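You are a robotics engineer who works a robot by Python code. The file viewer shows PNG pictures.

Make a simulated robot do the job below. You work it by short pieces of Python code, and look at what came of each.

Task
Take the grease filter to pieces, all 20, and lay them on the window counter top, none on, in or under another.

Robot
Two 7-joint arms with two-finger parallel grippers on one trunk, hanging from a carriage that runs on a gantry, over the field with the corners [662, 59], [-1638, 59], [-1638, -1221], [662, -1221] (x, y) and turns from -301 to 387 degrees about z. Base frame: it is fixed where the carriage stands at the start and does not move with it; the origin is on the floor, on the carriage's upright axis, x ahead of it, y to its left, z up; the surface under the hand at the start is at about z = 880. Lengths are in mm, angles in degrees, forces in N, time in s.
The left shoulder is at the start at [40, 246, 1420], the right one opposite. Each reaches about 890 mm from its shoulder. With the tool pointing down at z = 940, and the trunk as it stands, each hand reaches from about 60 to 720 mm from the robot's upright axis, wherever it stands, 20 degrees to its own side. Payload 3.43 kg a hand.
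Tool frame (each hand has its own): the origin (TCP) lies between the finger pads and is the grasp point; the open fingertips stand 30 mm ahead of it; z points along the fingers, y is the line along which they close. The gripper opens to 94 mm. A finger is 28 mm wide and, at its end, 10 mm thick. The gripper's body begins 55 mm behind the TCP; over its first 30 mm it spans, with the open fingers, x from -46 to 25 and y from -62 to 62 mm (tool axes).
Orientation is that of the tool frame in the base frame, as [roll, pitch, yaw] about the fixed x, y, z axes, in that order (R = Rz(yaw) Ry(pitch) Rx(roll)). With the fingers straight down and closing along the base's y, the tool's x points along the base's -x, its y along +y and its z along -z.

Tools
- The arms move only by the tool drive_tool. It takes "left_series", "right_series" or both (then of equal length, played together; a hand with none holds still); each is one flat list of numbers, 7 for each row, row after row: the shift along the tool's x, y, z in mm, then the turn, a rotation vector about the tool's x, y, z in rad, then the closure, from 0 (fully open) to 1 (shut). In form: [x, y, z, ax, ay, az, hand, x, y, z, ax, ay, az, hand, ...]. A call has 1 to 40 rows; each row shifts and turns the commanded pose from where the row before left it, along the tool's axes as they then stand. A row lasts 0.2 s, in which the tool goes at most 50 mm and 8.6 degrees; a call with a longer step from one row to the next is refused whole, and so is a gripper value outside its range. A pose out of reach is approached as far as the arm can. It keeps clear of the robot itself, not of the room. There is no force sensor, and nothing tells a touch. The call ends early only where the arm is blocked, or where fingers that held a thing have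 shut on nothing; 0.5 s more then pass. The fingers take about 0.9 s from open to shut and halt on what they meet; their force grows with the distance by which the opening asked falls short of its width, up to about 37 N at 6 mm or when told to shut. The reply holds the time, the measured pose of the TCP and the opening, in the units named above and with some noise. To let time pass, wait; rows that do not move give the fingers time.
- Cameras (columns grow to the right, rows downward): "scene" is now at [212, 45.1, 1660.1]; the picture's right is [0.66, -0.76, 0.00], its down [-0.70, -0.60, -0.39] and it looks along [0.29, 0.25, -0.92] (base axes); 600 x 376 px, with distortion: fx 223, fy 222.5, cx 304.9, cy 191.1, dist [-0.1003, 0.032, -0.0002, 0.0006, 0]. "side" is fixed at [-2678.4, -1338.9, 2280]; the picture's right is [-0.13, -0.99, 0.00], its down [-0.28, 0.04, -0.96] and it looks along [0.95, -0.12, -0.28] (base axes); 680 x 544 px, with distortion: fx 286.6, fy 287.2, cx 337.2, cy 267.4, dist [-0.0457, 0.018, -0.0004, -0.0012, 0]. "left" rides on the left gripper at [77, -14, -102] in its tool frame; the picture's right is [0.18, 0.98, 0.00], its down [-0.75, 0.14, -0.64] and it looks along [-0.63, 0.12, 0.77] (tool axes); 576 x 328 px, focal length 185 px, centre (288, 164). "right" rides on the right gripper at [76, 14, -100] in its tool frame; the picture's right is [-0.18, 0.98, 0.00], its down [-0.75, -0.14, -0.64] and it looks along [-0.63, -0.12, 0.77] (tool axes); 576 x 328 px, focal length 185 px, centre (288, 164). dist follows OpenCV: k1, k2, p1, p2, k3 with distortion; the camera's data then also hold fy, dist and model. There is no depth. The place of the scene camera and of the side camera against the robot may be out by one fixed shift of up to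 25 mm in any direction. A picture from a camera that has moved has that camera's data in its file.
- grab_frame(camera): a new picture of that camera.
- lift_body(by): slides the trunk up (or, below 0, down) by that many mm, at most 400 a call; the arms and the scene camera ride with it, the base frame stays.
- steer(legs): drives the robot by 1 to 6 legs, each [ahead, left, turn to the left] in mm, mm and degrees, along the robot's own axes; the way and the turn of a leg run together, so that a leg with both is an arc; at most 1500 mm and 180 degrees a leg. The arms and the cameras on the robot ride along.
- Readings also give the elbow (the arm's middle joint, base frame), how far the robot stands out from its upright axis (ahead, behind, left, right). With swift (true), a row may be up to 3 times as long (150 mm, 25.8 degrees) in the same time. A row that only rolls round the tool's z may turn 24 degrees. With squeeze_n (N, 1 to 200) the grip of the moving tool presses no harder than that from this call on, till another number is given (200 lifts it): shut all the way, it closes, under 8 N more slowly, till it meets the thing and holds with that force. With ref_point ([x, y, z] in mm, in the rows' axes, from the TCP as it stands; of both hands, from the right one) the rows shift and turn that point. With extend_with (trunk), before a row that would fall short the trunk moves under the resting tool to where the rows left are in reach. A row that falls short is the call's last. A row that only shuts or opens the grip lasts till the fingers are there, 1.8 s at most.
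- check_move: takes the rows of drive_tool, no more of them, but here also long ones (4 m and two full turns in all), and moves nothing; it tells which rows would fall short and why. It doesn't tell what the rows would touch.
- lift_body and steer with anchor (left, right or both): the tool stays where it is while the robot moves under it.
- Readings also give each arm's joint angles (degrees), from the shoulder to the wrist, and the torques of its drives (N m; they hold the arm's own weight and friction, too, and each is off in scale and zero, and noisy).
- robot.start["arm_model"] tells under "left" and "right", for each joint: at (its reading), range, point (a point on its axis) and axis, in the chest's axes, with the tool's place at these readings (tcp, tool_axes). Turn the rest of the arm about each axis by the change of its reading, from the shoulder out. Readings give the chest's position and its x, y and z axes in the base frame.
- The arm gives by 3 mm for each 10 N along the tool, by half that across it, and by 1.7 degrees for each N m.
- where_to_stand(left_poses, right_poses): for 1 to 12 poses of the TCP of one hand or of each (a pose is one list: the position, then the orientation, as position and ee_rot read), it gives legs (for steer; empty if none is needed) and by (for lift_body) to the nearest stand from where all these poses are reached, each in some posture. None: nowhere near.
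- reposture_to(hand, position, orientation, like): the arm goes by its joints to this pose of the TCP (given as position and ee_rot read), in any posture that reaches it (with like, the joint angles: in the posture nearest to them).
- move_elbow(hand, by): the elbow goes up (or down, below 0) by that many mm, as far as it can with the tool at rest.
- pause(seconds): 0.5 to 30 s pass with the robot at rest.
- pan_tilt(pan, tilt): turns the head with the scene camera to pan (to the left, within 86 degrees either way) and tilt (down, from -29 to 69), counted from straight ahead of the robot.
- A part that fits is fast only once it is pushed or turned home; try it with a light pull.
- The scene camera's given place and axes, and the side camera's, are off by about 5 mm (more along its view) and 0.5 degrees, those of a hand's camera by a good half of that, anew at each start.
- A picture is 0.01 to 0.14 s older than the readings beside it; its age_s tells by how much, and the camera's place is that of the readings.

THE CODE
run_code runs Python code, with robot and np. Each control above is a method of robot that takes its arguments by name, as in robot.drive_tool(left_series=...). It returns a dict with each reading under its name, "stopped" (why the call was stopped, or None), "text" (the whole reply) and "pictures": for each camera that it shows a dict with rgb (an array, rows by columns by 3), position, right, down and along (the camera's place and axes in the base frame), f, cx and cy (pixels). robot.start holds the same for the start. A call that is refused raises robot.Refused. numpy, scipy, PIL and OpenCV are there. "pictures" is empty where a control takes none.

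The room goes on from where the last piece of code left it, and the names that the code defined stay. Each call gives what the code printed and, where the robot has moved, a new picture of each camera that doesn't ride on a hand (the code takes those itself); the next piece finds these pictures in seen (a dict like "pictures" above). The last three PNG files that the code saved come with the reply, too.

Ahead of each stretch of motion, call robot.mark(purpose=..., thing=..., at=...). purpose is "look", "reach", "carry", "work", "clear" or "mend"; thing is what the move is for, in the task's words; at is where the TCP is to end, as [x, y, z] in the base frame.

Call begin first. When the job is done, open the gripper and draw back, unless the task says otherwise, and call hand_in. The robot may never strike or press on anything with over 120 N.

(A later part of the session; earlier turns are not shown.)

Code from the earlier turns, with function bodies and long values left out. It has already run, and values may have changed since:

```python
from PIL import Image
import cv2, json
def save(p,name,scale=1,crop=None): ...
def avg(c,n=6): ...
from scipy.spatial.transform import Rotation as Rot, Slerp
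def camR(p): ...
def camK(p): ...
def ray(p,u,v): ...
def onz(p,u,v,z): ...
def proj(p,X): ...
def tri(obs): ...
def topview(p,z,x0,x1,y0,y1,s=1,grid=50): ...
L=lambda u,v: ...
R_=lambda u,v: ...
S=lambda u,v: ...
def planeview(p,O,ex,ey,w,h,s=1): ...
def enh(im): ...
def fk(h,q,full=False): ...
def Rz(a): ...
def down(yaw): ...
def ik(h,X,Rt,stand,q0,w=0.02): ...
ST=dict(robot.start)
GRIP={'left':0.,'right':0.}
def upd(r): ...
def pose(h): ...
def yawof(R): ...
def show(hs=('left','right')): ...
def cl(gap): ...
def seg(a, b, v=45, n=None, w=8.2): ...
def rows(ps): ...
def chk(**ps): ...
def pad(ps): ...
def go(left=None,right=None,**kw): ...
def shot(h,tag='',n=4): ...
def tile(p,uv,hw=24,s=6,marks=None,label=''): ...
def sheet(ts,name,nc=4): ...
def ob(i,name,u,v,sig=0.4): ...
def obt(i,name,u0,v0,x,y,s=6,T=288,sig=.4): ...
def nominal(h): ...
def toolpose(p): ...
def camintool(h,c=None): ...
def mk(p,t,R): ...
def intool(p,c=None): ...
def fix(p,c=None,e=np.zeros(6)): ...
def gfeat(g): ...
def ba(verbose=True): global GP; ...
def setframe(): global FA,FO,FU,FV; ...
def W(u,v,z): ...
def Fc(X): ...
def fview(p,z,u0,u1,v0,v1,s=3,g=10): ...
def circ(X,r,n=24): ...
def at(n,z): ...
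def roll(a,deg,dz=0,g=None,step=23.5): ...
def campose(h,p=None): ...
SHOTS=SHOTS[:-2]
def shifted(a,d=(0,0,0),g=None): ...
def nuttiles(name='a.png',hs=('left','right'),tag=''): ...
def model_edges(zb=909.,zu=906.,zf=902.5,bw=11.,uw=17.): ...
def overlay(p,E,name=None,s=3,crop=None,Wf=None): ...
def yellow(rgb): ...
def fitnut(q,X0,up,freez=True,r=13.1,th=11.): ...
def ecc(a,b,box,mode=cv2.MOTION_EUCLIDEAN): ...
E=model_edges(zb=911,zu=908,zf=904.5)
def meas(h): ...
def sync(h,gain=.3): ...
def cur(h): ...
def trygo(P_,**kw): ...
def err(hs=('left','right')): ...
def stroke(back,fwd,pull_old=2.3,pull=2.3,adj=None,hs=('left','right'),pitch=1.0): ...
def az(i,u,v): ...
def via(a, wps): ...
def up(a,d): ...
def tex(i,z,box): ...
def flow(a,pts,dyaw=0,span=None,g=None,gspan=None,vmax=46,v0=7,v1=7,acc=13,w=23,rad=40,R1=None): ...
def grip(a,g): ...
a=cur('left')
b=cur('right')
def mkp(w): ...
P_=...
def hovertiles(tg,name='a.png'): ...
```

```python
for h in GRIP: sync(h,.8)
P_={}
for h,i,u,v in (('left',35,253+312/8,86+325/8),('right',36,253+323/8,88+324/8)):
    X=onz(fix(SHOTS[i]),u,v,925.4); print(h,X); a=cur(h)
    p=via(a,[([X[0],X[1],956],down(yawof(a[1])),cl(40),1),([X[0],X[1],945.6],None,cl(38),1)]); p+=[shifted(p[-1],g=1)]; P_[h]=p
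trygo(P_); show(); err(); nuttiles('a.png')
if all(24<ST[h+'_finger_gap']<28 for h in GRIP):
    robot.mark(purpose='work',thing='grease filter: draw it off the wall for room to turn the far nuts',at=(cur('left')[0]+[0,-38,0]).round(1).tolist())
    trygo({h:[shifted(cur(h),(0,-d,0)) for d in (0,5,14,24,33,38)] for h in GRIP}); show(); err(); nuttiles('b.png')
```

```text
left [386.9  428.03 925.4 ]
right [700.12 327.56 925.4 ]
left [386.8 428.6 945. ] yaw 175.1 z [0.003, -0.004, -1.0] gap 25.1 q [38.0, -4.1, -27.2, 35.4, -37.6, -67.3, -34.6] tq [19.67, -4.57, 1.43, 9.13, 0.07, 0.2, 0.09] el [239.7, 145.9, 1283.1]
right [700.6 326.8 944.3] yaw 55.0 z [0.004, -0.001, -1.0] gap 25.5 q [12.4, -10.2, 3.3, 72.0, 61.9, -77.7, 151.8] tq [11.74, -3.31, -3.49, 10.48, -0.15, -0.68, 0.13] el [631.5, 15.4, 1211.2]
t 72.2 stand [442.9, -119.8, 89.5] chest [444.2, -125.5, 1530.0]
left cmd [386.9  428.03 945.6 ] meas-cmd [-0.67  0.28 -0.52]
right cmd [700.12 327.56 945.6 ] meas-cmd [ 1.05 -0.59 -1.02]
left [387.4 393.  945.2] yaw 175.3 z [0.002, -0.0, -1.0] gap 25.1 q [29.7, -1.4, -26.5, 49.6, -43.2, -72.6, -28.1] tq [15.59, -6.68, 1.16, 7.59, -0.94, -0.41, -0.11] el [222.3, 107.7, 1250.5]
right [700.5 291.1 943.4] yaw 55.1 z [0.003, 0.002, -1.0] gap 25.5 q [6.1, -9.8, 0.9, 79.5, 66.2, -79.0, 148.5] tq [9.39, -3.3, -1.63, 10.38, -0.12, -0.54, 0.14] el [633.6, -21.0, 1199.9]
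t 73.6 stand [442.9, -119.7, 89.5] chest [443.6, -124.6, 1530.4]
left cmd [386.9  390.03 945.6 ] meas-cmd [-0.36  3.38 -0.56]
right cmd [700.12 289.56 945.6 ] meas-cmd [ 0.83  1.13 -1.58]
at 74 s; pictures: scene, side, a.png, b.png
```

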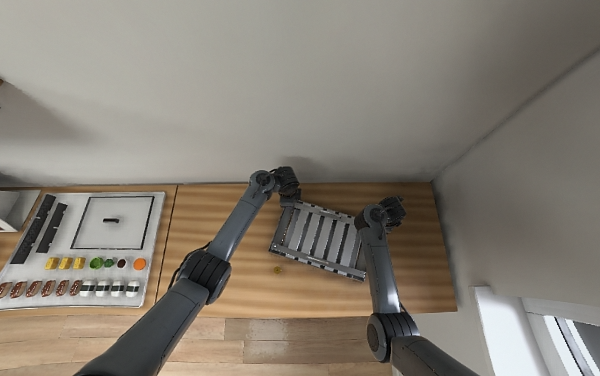

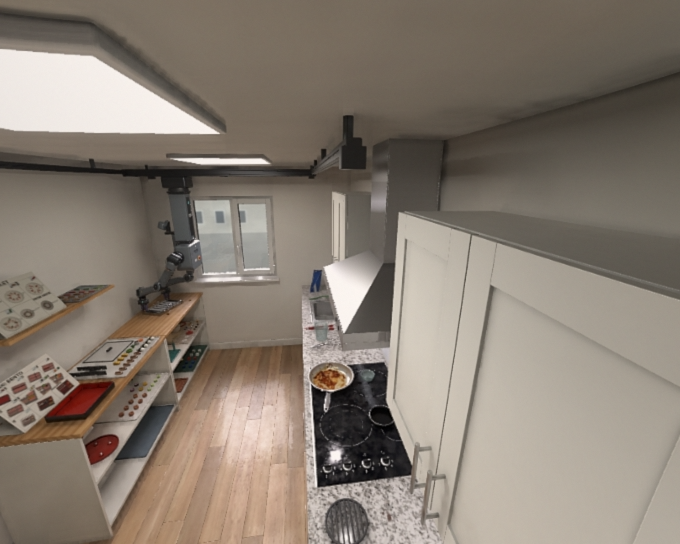

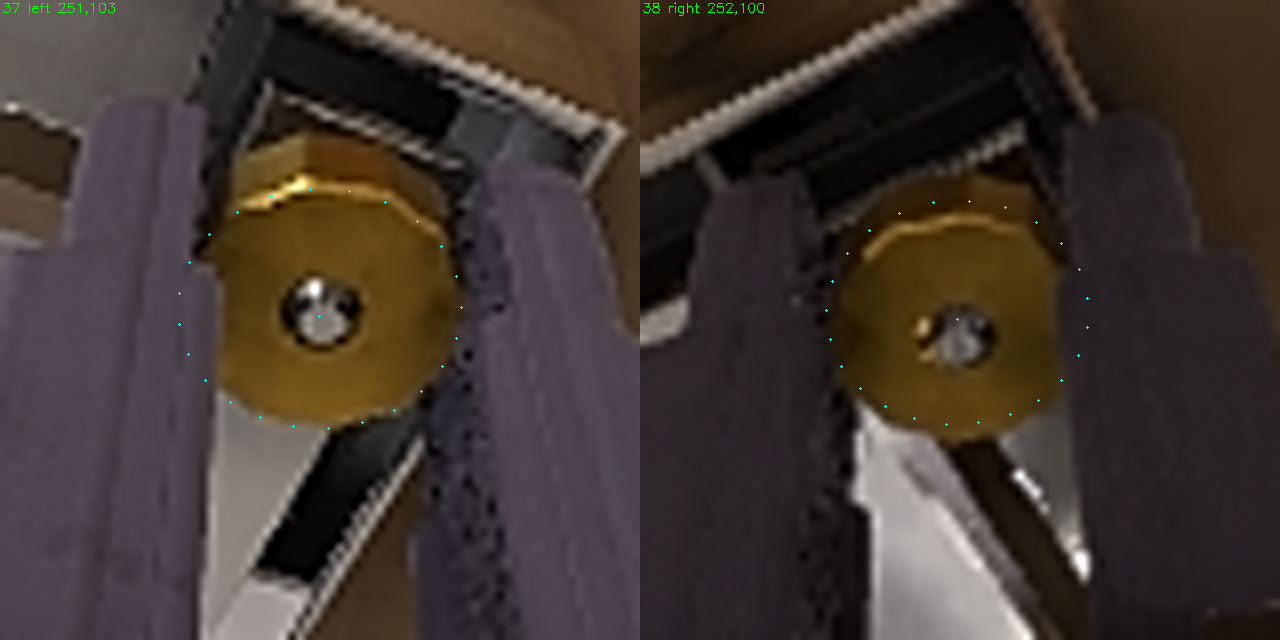

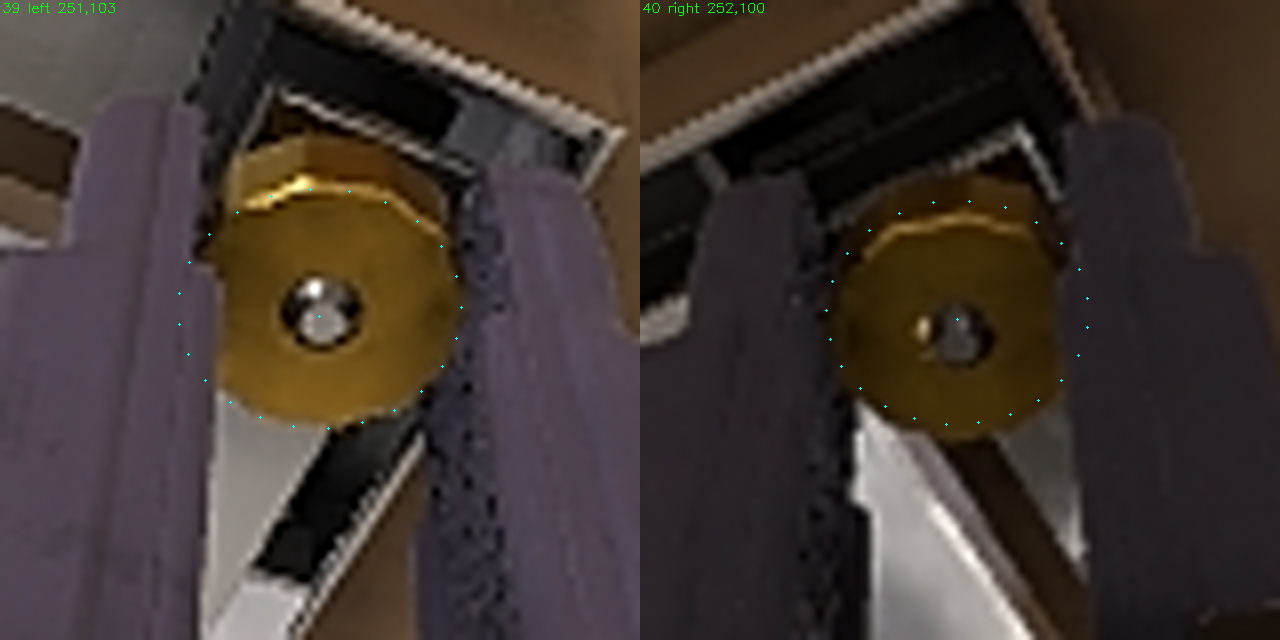

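```python
robot.mark(purpose='work',thing='grease filter: unscrew the two far thumb nuts',at=(cur('left')[0]+[0,0,4]).round(1).tolist())
a=cur('left');b=cur('right')
trygo({'left':[a]+roll(a,235,.8),'right':[b]+roll(b,329,1.4)}); show(); print(ST['stands out'])
ext=ST['stands out'][0]+ST['robot x, y, heading'][1]; print('front y',ext, 'over tcp',ext-pose('left')[0][1])
if ext<494:
    a=cur('left');b=cur('right')
    trygo({'left':[a]+roll(a,60,.2),'right':[b]+roll(b,70,.2)}); show(); err(); print(ST['stands out']); TURN={'left':295,'right':399}
nuttiles('a.png')
```

```text
left [385.8 391.3 945.9] yaw 49.8 z [-0.001, 0.001, -1.0] gap 25.0 q [20.9, -11.2, -18.2, 56.3, 18.7, -79.1, 143.2] tq [14.39, -10.23, -2.07, 8.23, -0.55, -0.02, 0.04] el [272.9, 62.7, 1232.5]
right [699.5 290.9 946.3] yaw 23.8 z [0.002, 0.001, -1.0] gap 25.1 q [11.2, 19.1, -13.1, 77.0, -75.2, -68.5, -30.6] tq [10.63, 0.9, 3.32, 11.04, -0.38, 0.41, 0.11] el [798.3, 4.8, 1220.5]
t 76.9 stand [442.9, -119.8, 89.5] chest [444.2, -124.1, 1529.9]
[611.0, 94.0, 314.0, 419.0]
front y 491.2 over tcp 99.89999999999998
Traceback (most recent call last):
  File "code35", line 8, in <module>
    trygo({'left':[a]+roll(a,60,.2),'right':[b]+roll(b,70,.2)}); show(); err(); print(ST['stands out']); TURN={'left':295,'right':399}
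    ~~~~~^^^^^^^^^^^^^^^^^^^^^^^^^^^^^^^^^^^^^^^^^^^^^^^^^^^^^^
  File "code23", line 17, in trygo
    if 'every row' not in t: raise RuntimeError(t)
                             ^^^^^^^^^^^^^^^^^^^^^
RuntimeError: left hand would fall short: row 2, 3 (row 2: the arm would meet the robot's body; short by 1.0 mm and 12.0 degrees; another posture of the arm reaches the last pose; with extend_with the robot looks for a place from which the rows are in reach)
at 77 s; pictures: scene, side
```

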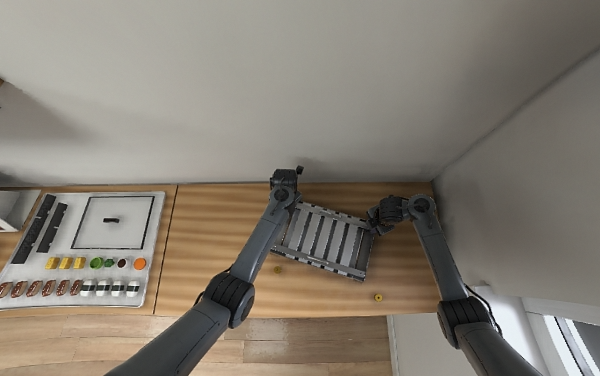

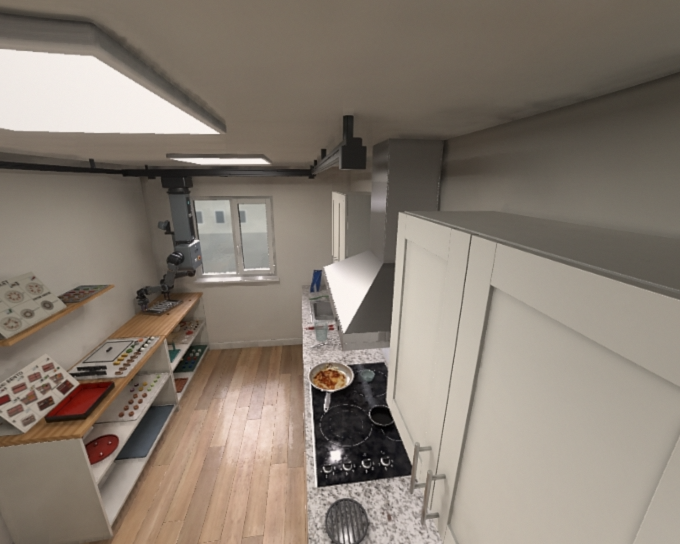

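```python
a=cur('left');b=cur('right')
trygo({'left':[a]+roll(a,23,.1,step=8),'right':[b]+roll(b,70,.2)}); TURN={'left':258,'right':399}; show(); print(ST['stands out'])
stroke({'left':410,'right':399},{'left':410,'right':399},pull_old=0,pull=0); print(ST['stands out']); nuttiles('a.png')
```

```text
left [386.2 391.2 946. ] yaw 73.0 z [-0.002, 0.001, -1.0] gap 25.0 q [20.9, -11.3, -18.3, 56.3, 19.5, -79.1, 165.6] tq [14.87, -9.51, -1.7, 8.03, -0.33, -0.09, 0.06] el [276.3, 61.4, 1232.3]
right [698.7 291.7 946.2] yaw 94.3 z [0.002, 0.002, -1.0] gap 25.1 q [19.5, 29.6, -33.9, 77.5, -74.2, -53.6, -85.8] tq [11.03, 3.11, 6.07, 8.66, -0.48, 0.38, 0.01] el [844.7, 38.4, 1253.7]
t 78.0 stand [442.9, -119.8, 89.5] chest [444.1, -123.9, 1529.4]
[618.0, 94.0, 314.0, 479.0]
{'left': 668, 'right': 798}
left [385.3 390.8 949.1] yaw 72.6 z [-0.001, -0.003, -1.0] gap 25.4 q [21.1, -11.1, -18.3, 56.5, 17.8, -79.7, 166.8] tq [14.67, -9.44, -1.33, 8.77, -0.32, 0.32, -0.01] el [276.1, 65.6, 1230.9]
right [699.7 290.9 947.9] yaw 94.7 z [-0.0, 0.002, -1.0] gap 25.9 q [19.5, 29.6, -33.7, 77.7, -74.8, -53.7, -85.9] tq [11.42, 3.01, 6.58, 9.3, -0.76, -0.12, 0.13] el [844.7, 38.4, 1253.7]
t 87.4 stand [442.9, -119.8, 89.5] chest [444.0, -124.7, 1528.5]
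left cmd [386.9  390.03 947.64] meas-cmd [-1.75  2.12  1.01]
right cmd [700.12 289.56 948.31] meas-cmd [-0.45  1.36  0.03]
[620.0, 94.0, 314.0, 479.0]
at 87 s; pictures: scene, side, a.png
```

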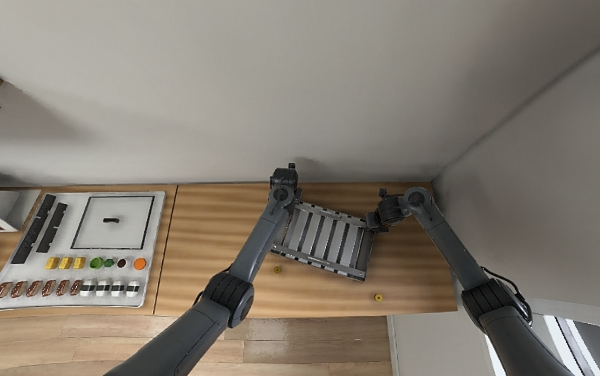

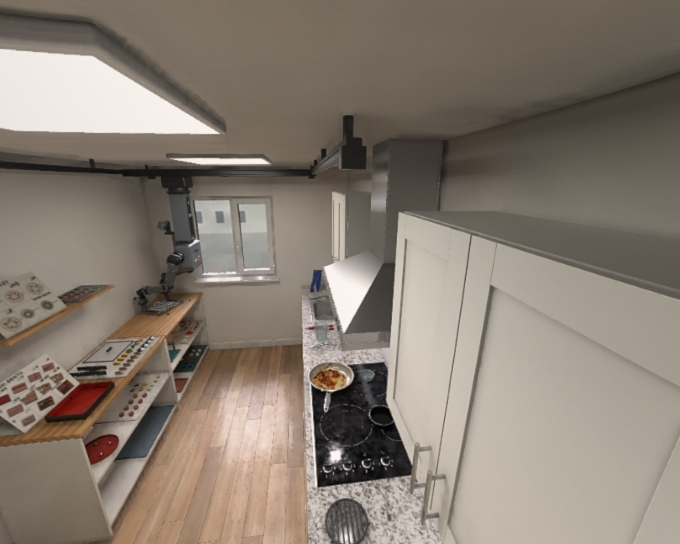

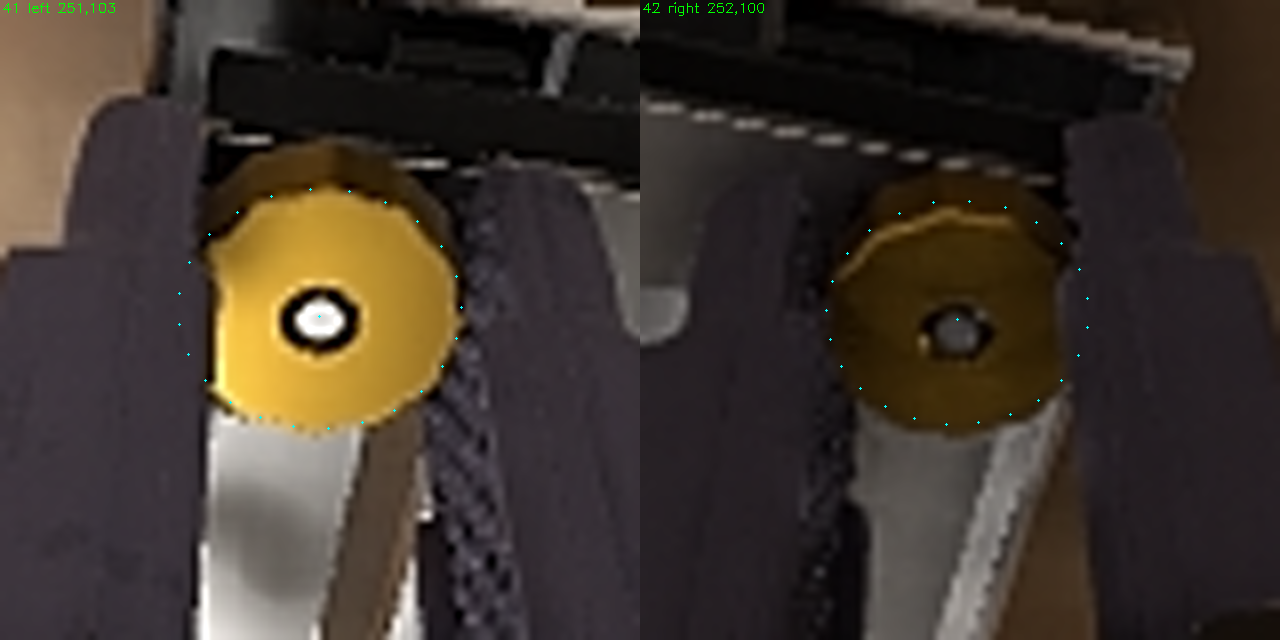

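```python
stroke({'left':422,'right':399},{'left':422,'right':399},pull_old=0,pull=0); nuttiles('a.png')
stroke({'left':422,'right':399},{'left':422,'right':399},pull_old=0,pull=2.5); nuttiles('b.png')
```

```text
{'left': 1090, 'right': 1197}
left [386.7 392.6 949.8] yaw 73.0 z [0.003, 0.004, -1.0] gap 25.5 q [20.8, -11.2, -18.2, 56.9, 18.9, -79.4, 166.1] tq [14.33, -9.62, -1.36, 9.62, -0.15, -0.8, 0.03] el [274.4, 62.6, 1232.7]
right [699.7 291.6 950. ] yaw 94.4 z [-0.0, 0.002, -1.0] gap 25.9 q [19.5, 29.6, -33.6, 78.1, -75.1, -53.8, -85.3] tq [11.11, 3.05, 6.39, 8.28, -0.59, 0.07, 0.12] el [844.7, 38.4, 1253.7]
t 96.6 stand [442.9, -119.8, 89.5] chest [444.1, -124.5, 1528.7]
left cmd [386.9  390.03 948.81] meas-cmd [-0.68  3.34  0.89]
right cmd [700.12 289.56 949.42] meas-cmd [-0.32  1.82  1.33]
{'left': 1512, 'right': 1596}
left [385.9 394.4 954.2] yaw 74.0 z [0.003, 0.003, -1.0] gap 25.2 q [20.6, -10.8, -18.9, 58.2, 18.6, -80.6, 167.8] tq [14.71, -8.8, -1.19, 9.28, -0.08, -0.62, -0.08] el [272.2, 62.1, 1229.7]
right [699.9 289.9 955.1] yaw 94.5 z [-0.0, 0.002, -1.0] gap 25.0 q [6.8, 9.8, 1.0, 80.2, -73.3, -80.0, -114.3] tq [9.98, 1.5, 2.54, 10.39, -0.26, -0.14, 0.15] el [749.6, -16.3, 1202.1]
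t 106.1 stand [442.9, -119.8, 89.5] chest [444.3, -124.6, 1528.4]
left cmd [386.9  390.03 952.48] meas-cmd [-1.1   3.78  1.89]
right cmd [700.12 289.56 953.03] meas-cmd [-0.42  0.65  1.61]
at 106 s; pictures: scene, side, a.png, b.png
```

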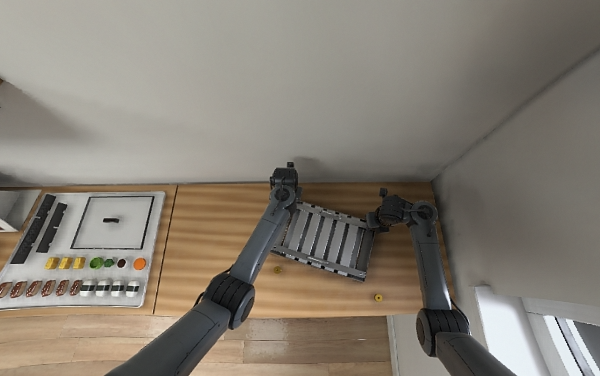

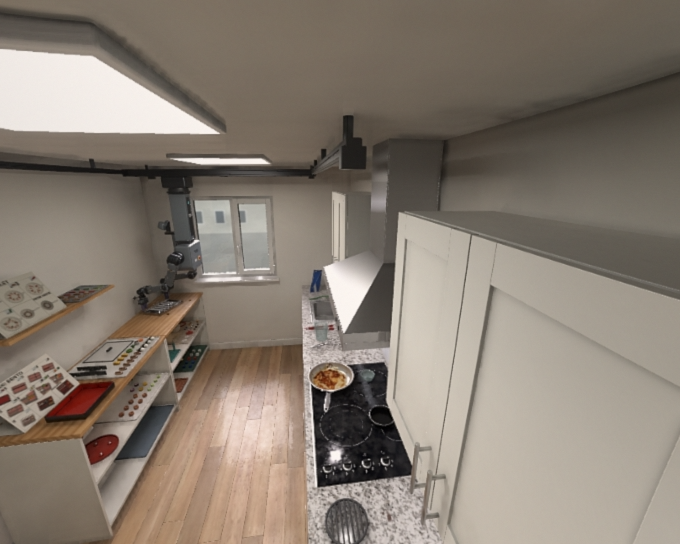

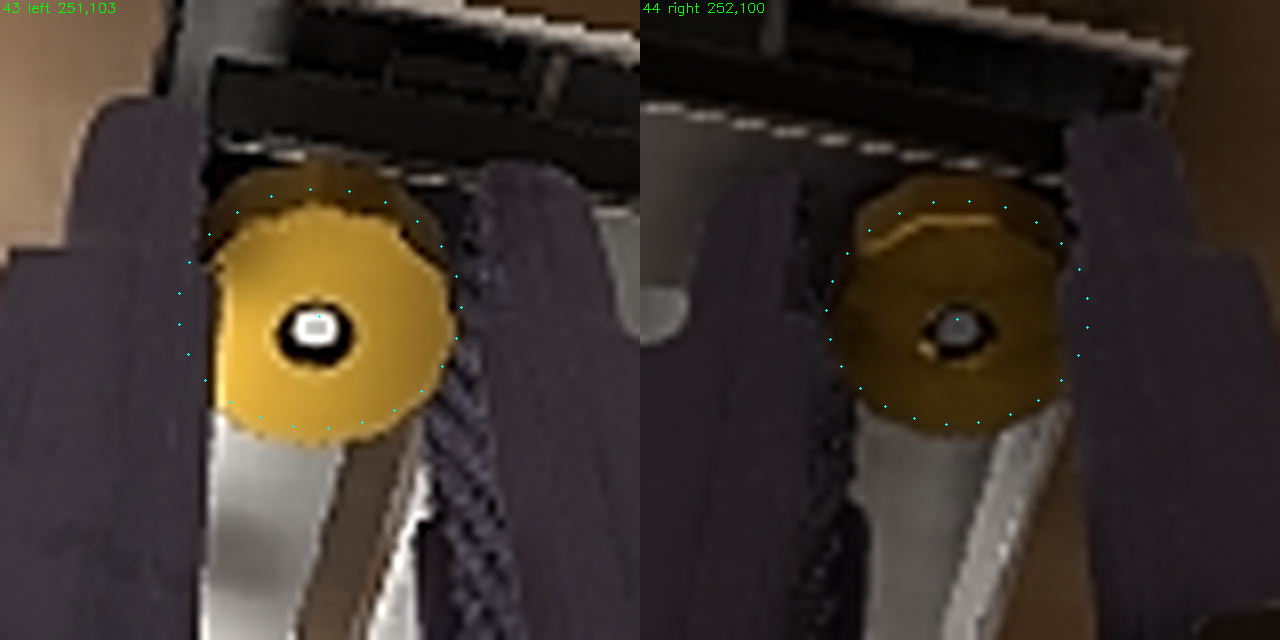

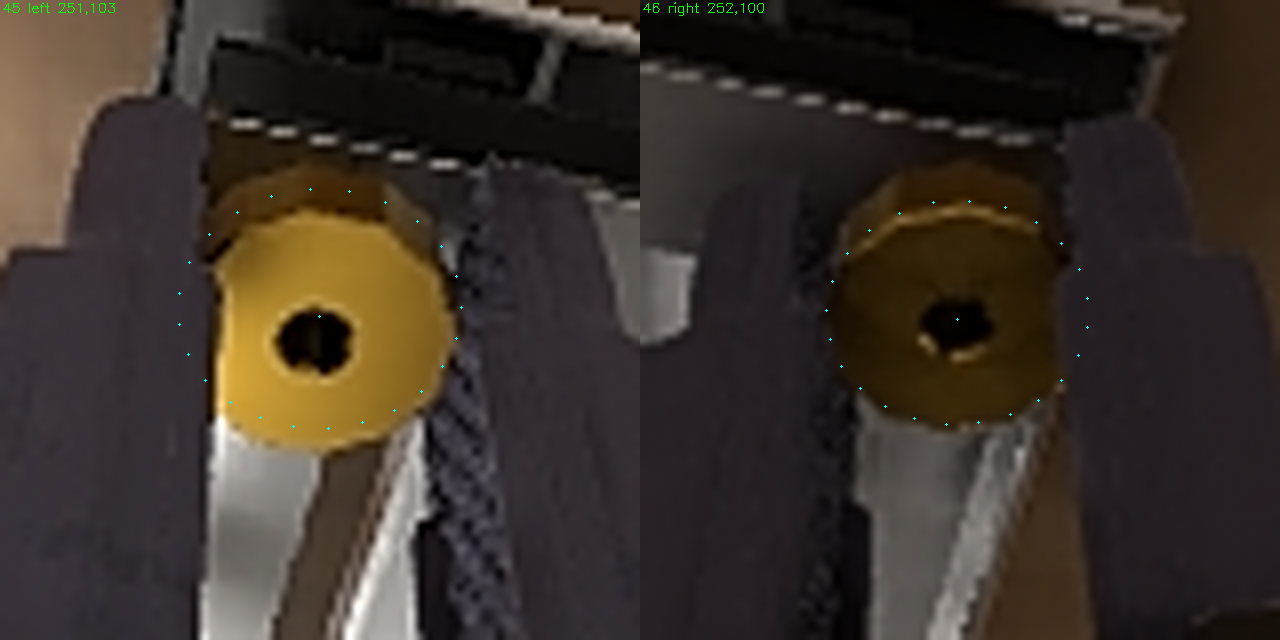

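```python
for h in GRIP: sync(h,.6)
a=cur('left');b=cur('right')
robot.mark(purpose='carry',thing='grease filter: two far thumb nuts',at=[295,345,911])
pl=[a,shifted(a,(0,0,5)),shifted(a,(0,0,13))]; pr=[b,shifted(b,(0,0,5)),shifted(b,(0,0,13))]
pl+=flow(pl[-1],[up(a,30),[295,345,978],[295,345,910.8]],-70,(0,2.6),w=8.2,v1=5,rad=30)[1:]
pr+=flow(pr[-1],[up(b,30),[735,150,978],[735,150,910.8]],-75,(0,2.6),w=8.2,v1=5,rad=30)[1:]
trygo({'left':pl,'right':pr}); show(); err(); nuttiles('a.png')
s=shot('scene','nuts off',8); Image.fromarray(topview(fix(s),911,250,800,0,500,2,50)).save('b.png')
```

```text
left [294.9 343.8 911.2] yaw 3.5 z [-0.002, -0.002, -1.0] gap 25.2 q [10.2, -0.9, -12.1, 68.6, -7.1, -78.8, 113.1] tq [12.1, -2.77, 0.09, 8.43, -0.07, 0.33, -0.03] el [209.9, 11.3, 1202.8]
right [735.6 150.7 910.3] yaw 19.0 z [0.001, -0.003, -1.0] gap 25.0 q [-21.5, 5.9, 8.8, 99.3, -38.1, -75.9, -78.7] tq [3.12, 0.66, 2.19, 12.06, -0.21, -0.06, 0.04] el [727.5, -184.9, 1205.8]
t 109.3 stand [442.9, -119.8, 89.5] chest [444.3, -125.1, 1529.0]
left cmd [295.  345.  910.8] meas-cmd [-0.3  -0.92 -0.07]
right cmd [735.  150.  910.8] meas-cmd [ 1.93 -0.21  0.53]
at 109 s; pictures: scene, side, a.png, b.png
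```

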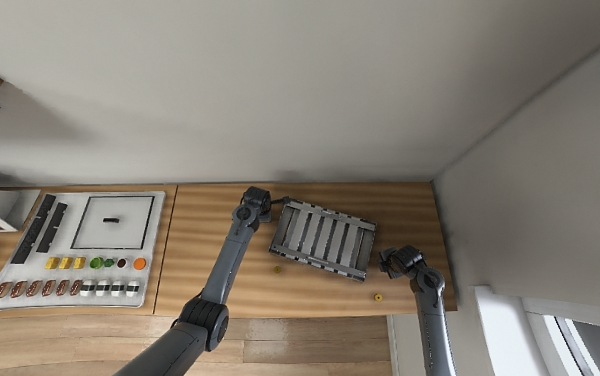

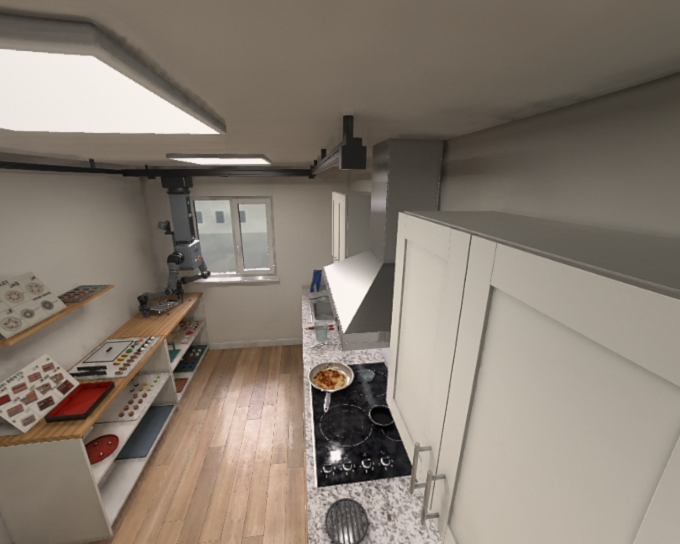

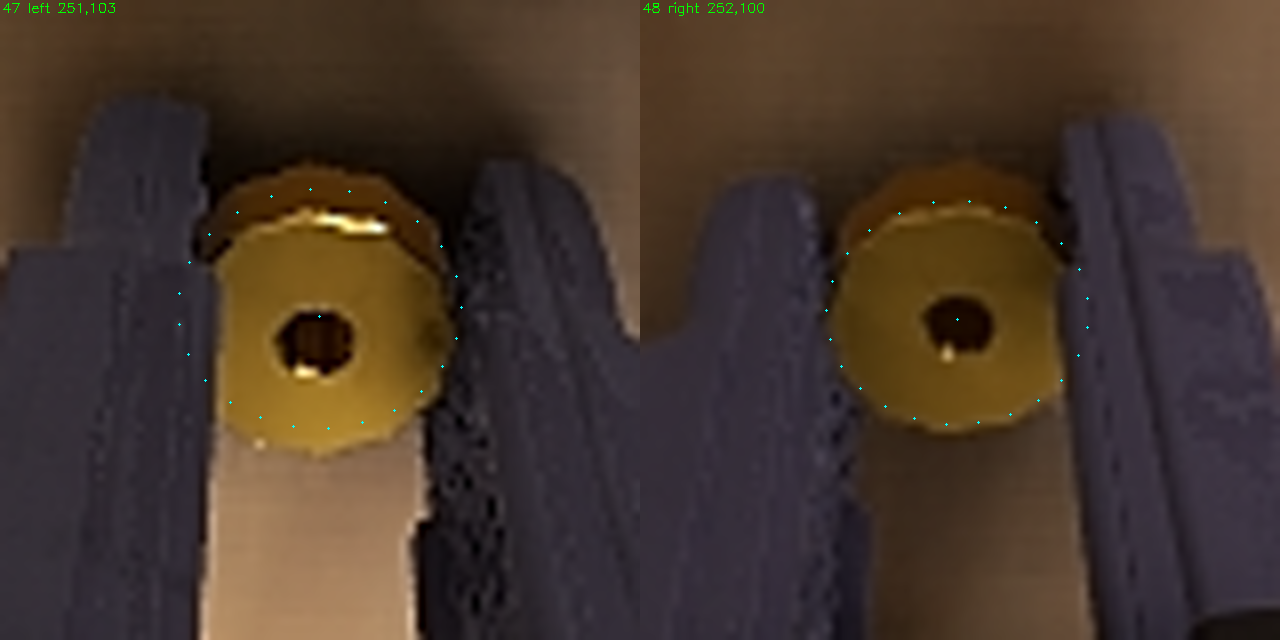

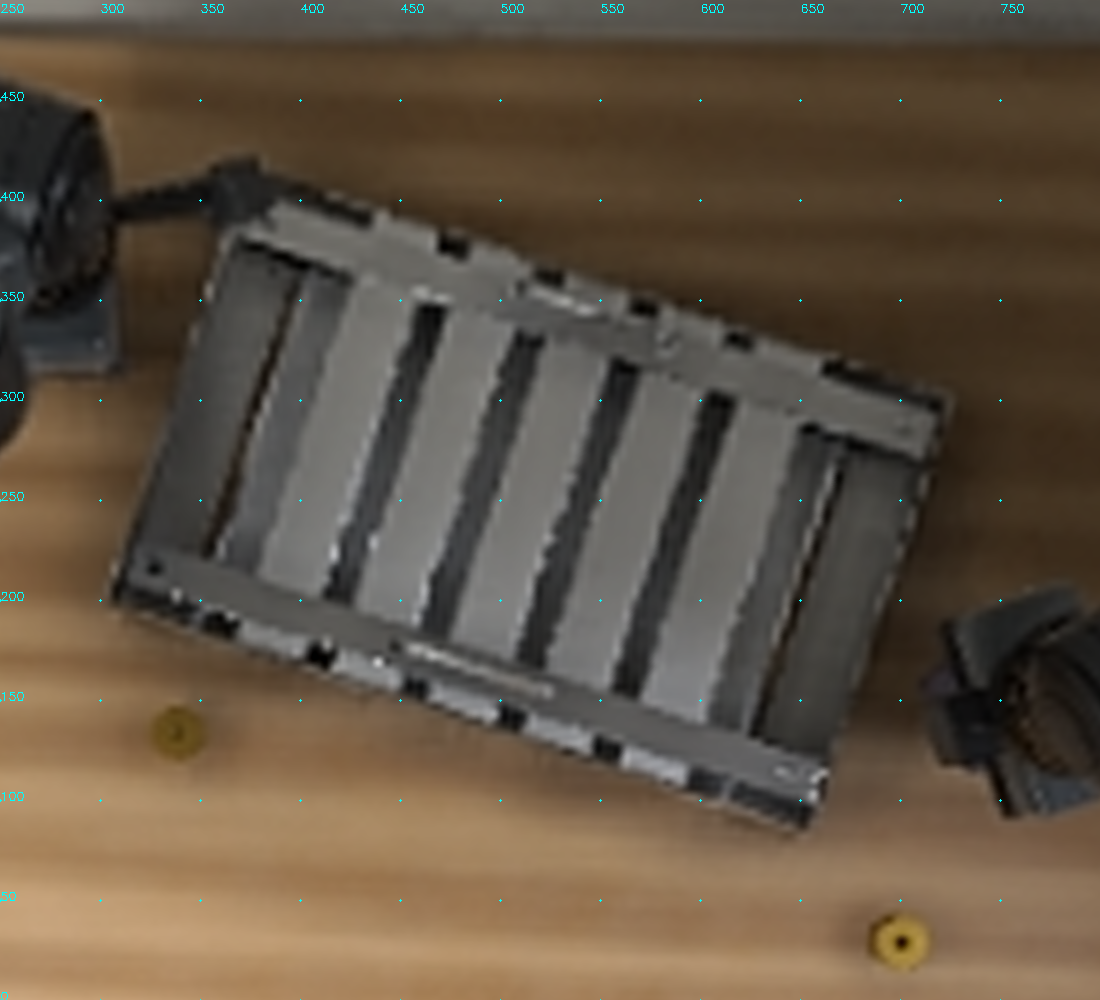

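```python
def vview(p,v,u0,u1,z0,z1,s=6):
    im=planeview(fix(p),W(u0,v,z1),FU,[0,0,-1],u1-u0,z1-z0,s)
    for u in range(int(np.ceil(u0/10)*10),int(u1),10):
        cv2.putText(im,str(u),(int((u-u0)*s),12),0,.4,(0,255,255),1)
        for z in range(int(np.ceil(z0/10)*10),int(z1),10): cv2.circle(im,(int((u-u0)*s),int((z1-z)*s)),1,(0,255,255),-1)
    for z in range(int(np.ceil(z0/10)*10),int(z1),10): cv2.putText(im,str(z),(0,int((z1-z)*s)+4),0,.4,(0,255,255),1)
    return im
Image.fromarray(np.vstack([vview(SHOTS[6],90,-70,70,895,960,7),vview(SHOTS[1],90,-70,70,895,960,7)])).save('a.png')
FO0=FO.copy();FA0=FA
def newframe(o,a):
    global FO,FA,FU,FV
    FO=np.array([o[0],o[1],0.]);FA=a;FU=Rz(a)[:,0];FV=Rz(a)[:,1]
n2=np.array([385.6,391.5]);n4=np.array([699.7,290.2]); ang=np.degrees(np.arctan2(*(n4-n2)[::-1]))
newframe((n2+n4)/2-90*Rz(ang)[:2,1],ang); print(FO,FA)
Image.fromarray(np.vstack([overlay(SHOTS[47],E,s=2,crop=(0,0,576,210)),overlay(SHOTS[48],E,s=2,crop=(0,0,576,210))])).save('b.png')
```

```text
[515.03 255.19   0.  ] -17.87496574258393
at 109 s; pictures: a.png, b.png
```

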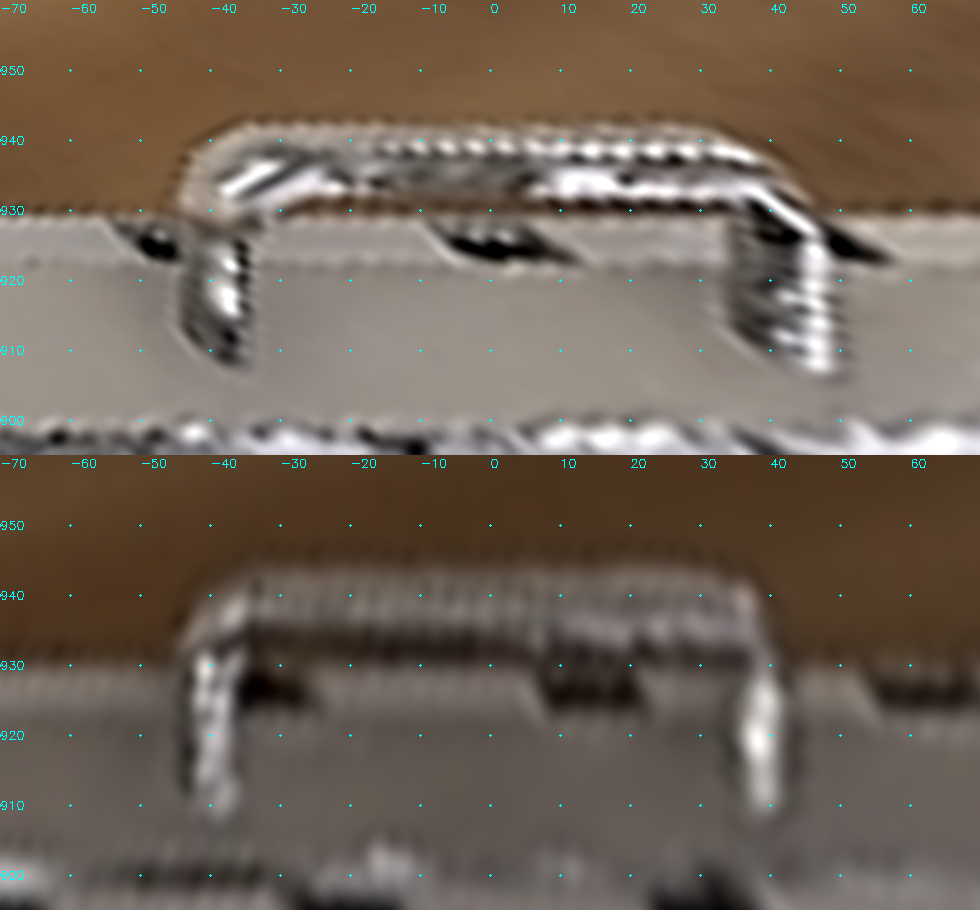

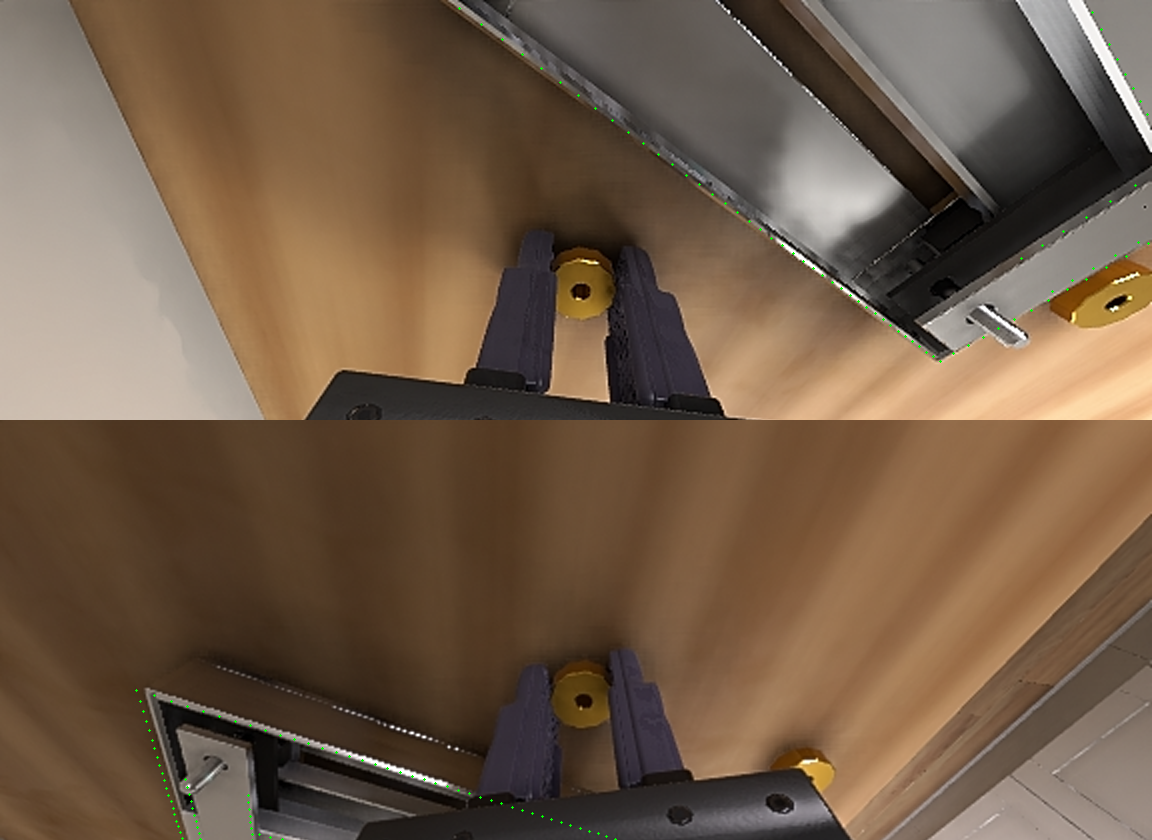

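```python
robot.mark(purpose='clear',thing='grease filter: two far thumb nuts',at=[295,345,935])
go(left=grip(cur('left'),cl(41)),right=grip(cur('right'),cl(41)))
a=cur('left');b=cur('right')
def dy(a,y,near=0):
    d=y-yawof(a[1]); return (d-near+180)%360-180+near
def L3(X): return [round(float(x),1) for x in X]
robot.mark(purpose='reach',thing='grease filter: near clamp bar',at=L3(W(0,-90,955)))
P_={'left':flow(a,[up(a,22),[295,345,985],[315,335,985]],-85,(1,3),w=8.2),
    'right':flow(b,[up(b,22),[735,150,990],W(0,-90,995),W(0,-90,978)],dy(b,FA),(1,3),g=cl(28),w=8.2)}
trygo(P_); show(); err()
p=shot('right','near bar'); Image.fromarray(fview(p,936,-100,140,-160,-20,5)).save('a.png')
p=shot('left','wait'); Image.fromarray(fview(p,908,-200,100,-130,130,4)).save('b.png')
```

```text
left [315.1 334.1 984.7] yaw 278.4 z [0.001, -0.003, -1.0] gap 41.3 q [10.0, -1.8, -6.8, 80.3, -46.0, -90.8, 62.2] tq [13.42, -3.67, 0.47, 9.35, 0.11, 0.09, -0.01] el [214.0, 6.5, 1203.1]
right [487.7 171.6 977.6] yaw 342.0 z [-0.004, 0.003, -1.0] gap 28.1 q [-8.8, 5.2, -33.1, 101.4, -19.8, -91.1, -19.5] tq [5.41, -4.25, 0.07, 12.43, -0.16, -0.04, 0.06] el [702.8, -117.9, 1187.5]
t 112.9 stand [442.9, -119.8, 89.5] chest [444.4, -125.2, 1528.9]
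left cmd [315. 335. 985.] meas-cmd [-0.31 -1.08  0.29]
right cmd [487.4  169.54 978.  ] meas-cmd [0.65 1.65 0.04]
at 113 s; pictures: scene, side, a.png, b.png
```

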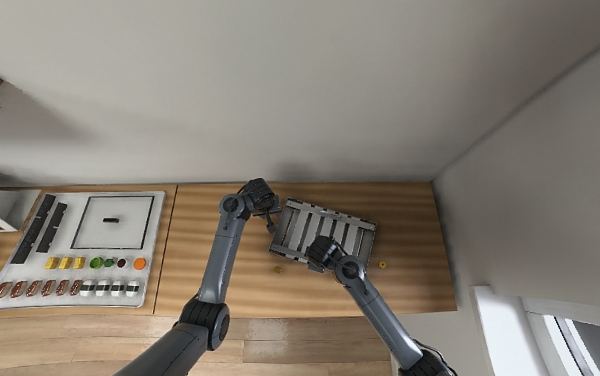

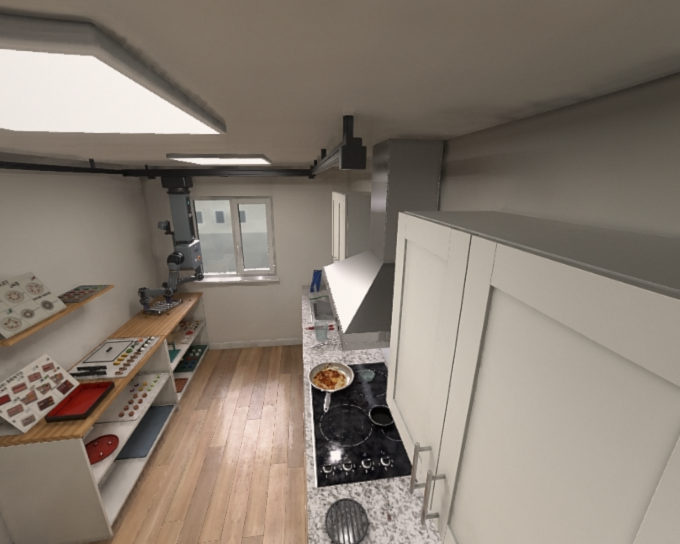

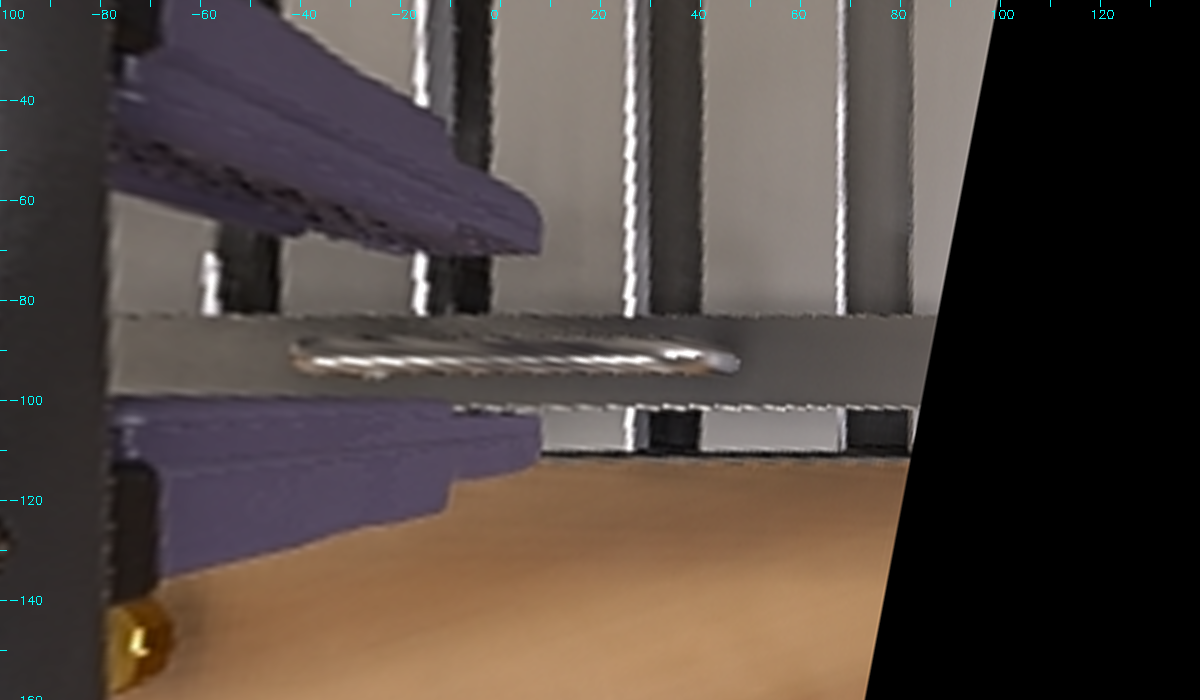

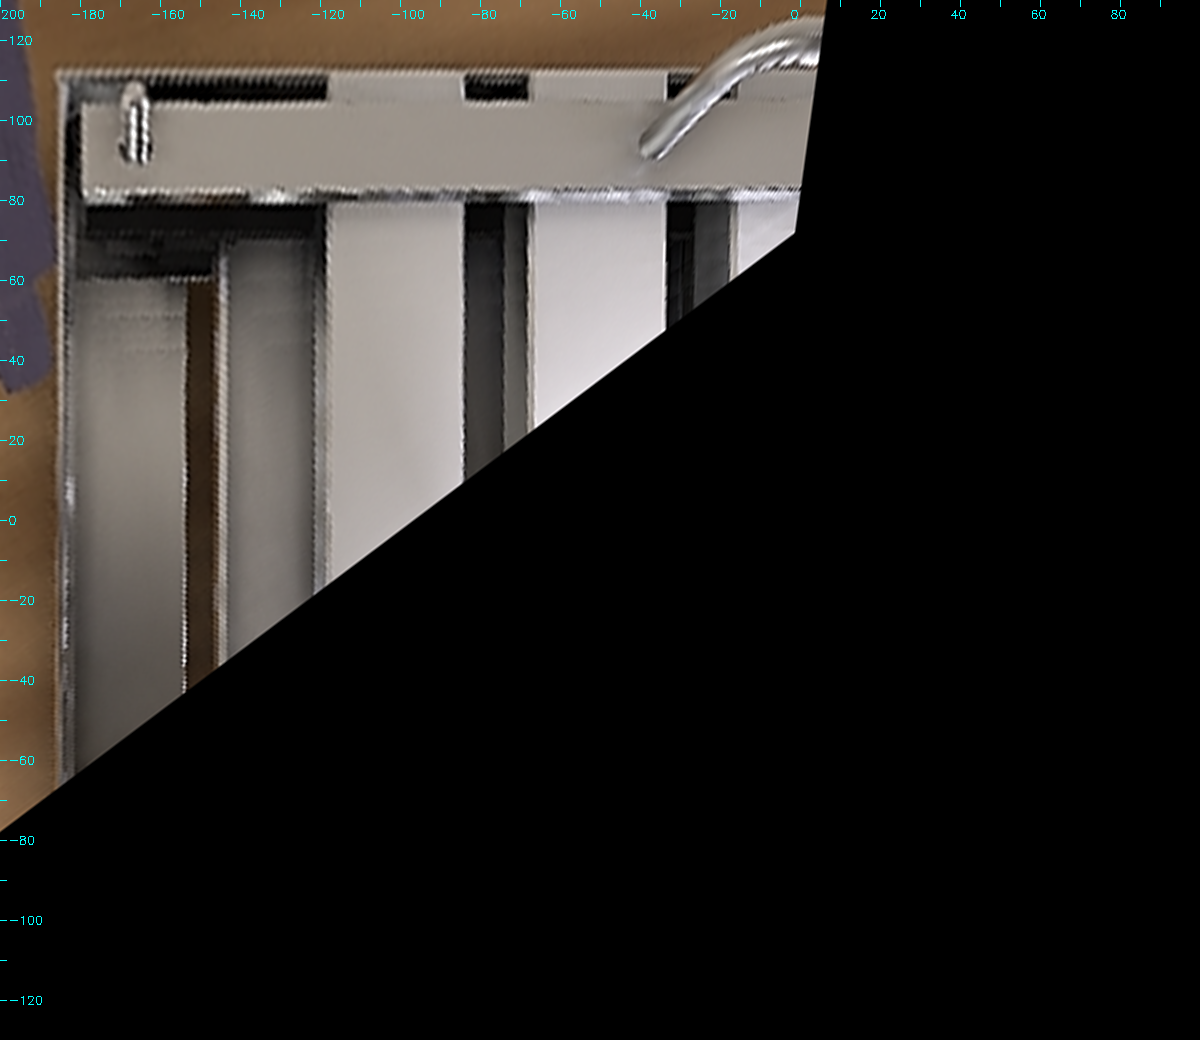

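```python
sync('right',.8); sync('left',.5)
b=cur('right'); X=W(1,-91,955)
p=via(b,[(X+[0,0,10],FA,cl(22),1),(X,None,cl(18),1)]); p+=[shifted(p[-1],g=1)]
trygo({'right':p}); show('right'); err('right')
if 3<ST['right_finger_gap']<10:
    robot.mark(purpose='carry',thing='grease filter: near clamp bar',at=L3(W(0,-208,926)))
    b=cur('right'); trygo({'right':[shifted(b,(0,0,d)) for d in (0,4,11,20,30)]}); show('right'); err('right')
p=shot('right','bar up'); save(p,'a.png',2)
```

```text
right [488.4 169.5 954.9] yaw 342.0 z [0.006, 0.002, -1.0] gap 6.3 q [-7.6, 6.7, -35.2, 97.6, -19.0, -87.7, -18.0] tq [5.99, -4.01, 0.77, 12.16, -0.11, 0.12, 0.05] el [711.6, -104.6, 1192.7]
t 114.1 stand [442.9, -119.8, 89.5] chest [444.4, -125.2, 1528.9]
right cmd [488.05 168.28 955.  ] meas-cmd [ 1.09  0.17 -0.33]
right [489.6 168.1 984.8] yaw 342.0 z [0.006, 0.002, -1.0] gap 6.3 q [-9.4, 5.5, -33.2, 103.1, -19.8, -92.7, -19.3] tq [6.37, -4.67, -0.5, 13.2, -0.11, 0.0, 0.1] el [707.0, -113.9, 1193.8]
t 115.4 stand [442.9, -119.8, 89.5] chest [444.4, -125.1, 1528.9]
right cmd [488.05 168.28 985.  ] meas-cmd [ 2.52 -0.66 -0.04]
at 115 s; pictures: scene, side, a.png
```

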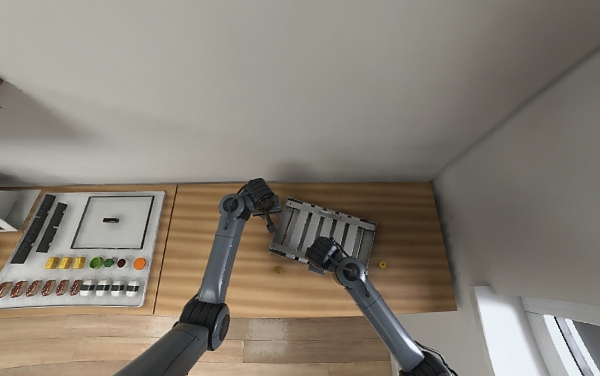

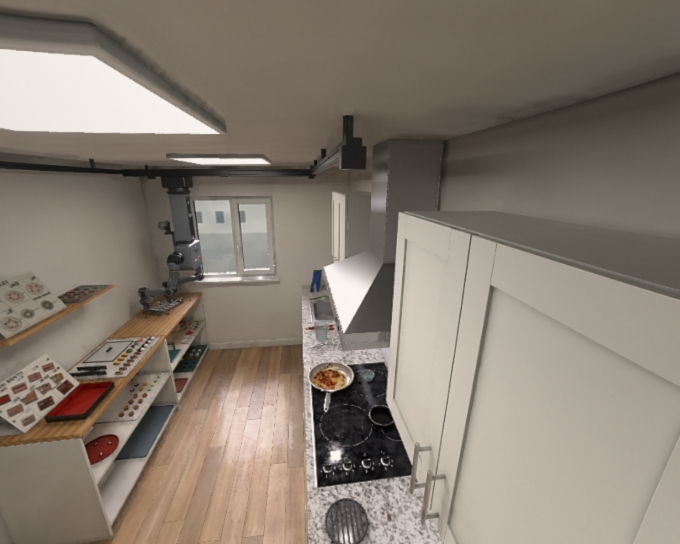

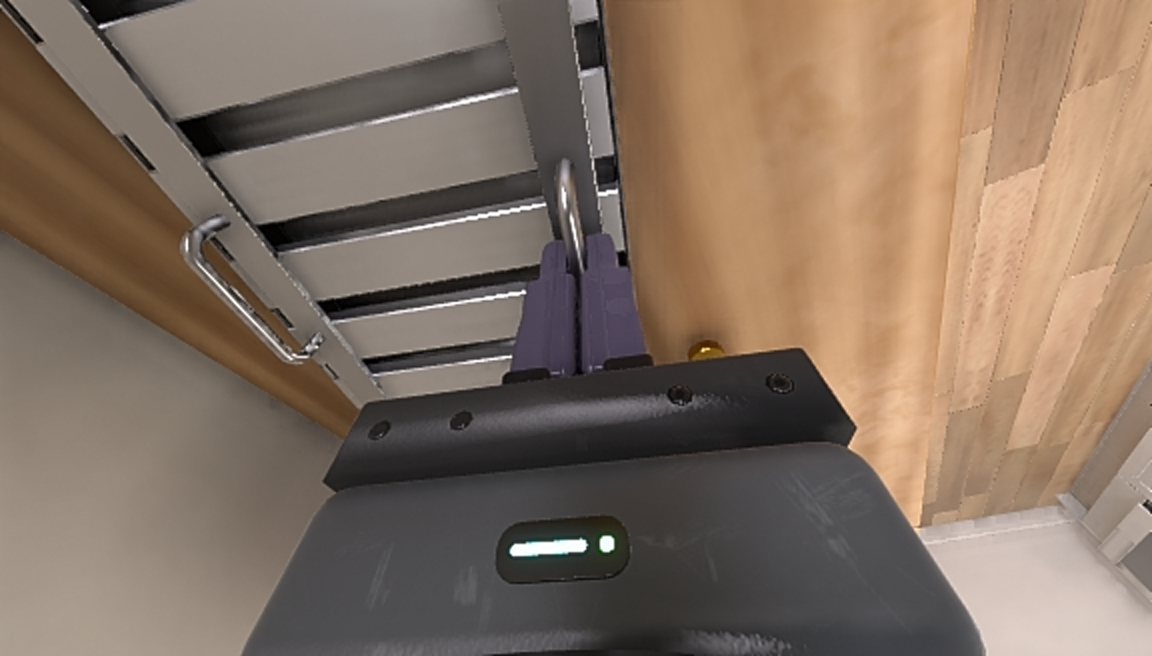

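```python
def tview(p,z,x0,x1,y0,y1,s=5,g=10):
    # view in the tool frame: right = tool y, up = tool x
    im=planeview(intool(p),[x1,y0,z],[0,1,0],[-1,0,0],y1-y0,x1-x0,s)
    for y in range(int(np.ceil(y0/g)*g),int(y1),g):
        if y%(2*g)==0: cv2.putText(im,str(y),(int((y-y0)*s)-8,12),0,.4,(0,255,255),1)
        for x in range(int(np.ceil(x0/g)*g),int(x1),g): cv2.circle(im,(int((y-y0)*s),int((x1-x)*s)),1,(0,255,255),-1)
    for x in range(int(np.ceil(x0/(2*g))*2*g),int(x1),2*g): cv2.putText(im,str(x),(0,int((x1-x)*s)+4),0,.4,(0,255,255),1)
    return im
s=shot('scene','bar up',6)
Image.fromarray(np.hstack([tview(p,44,-20,90,-45,45,5),cv2.resize(fview(s,941,-220,220,-200,130,2,20),(733,550))])).save('a.png')
```

```text
at 115 s; pictures: a.png
```

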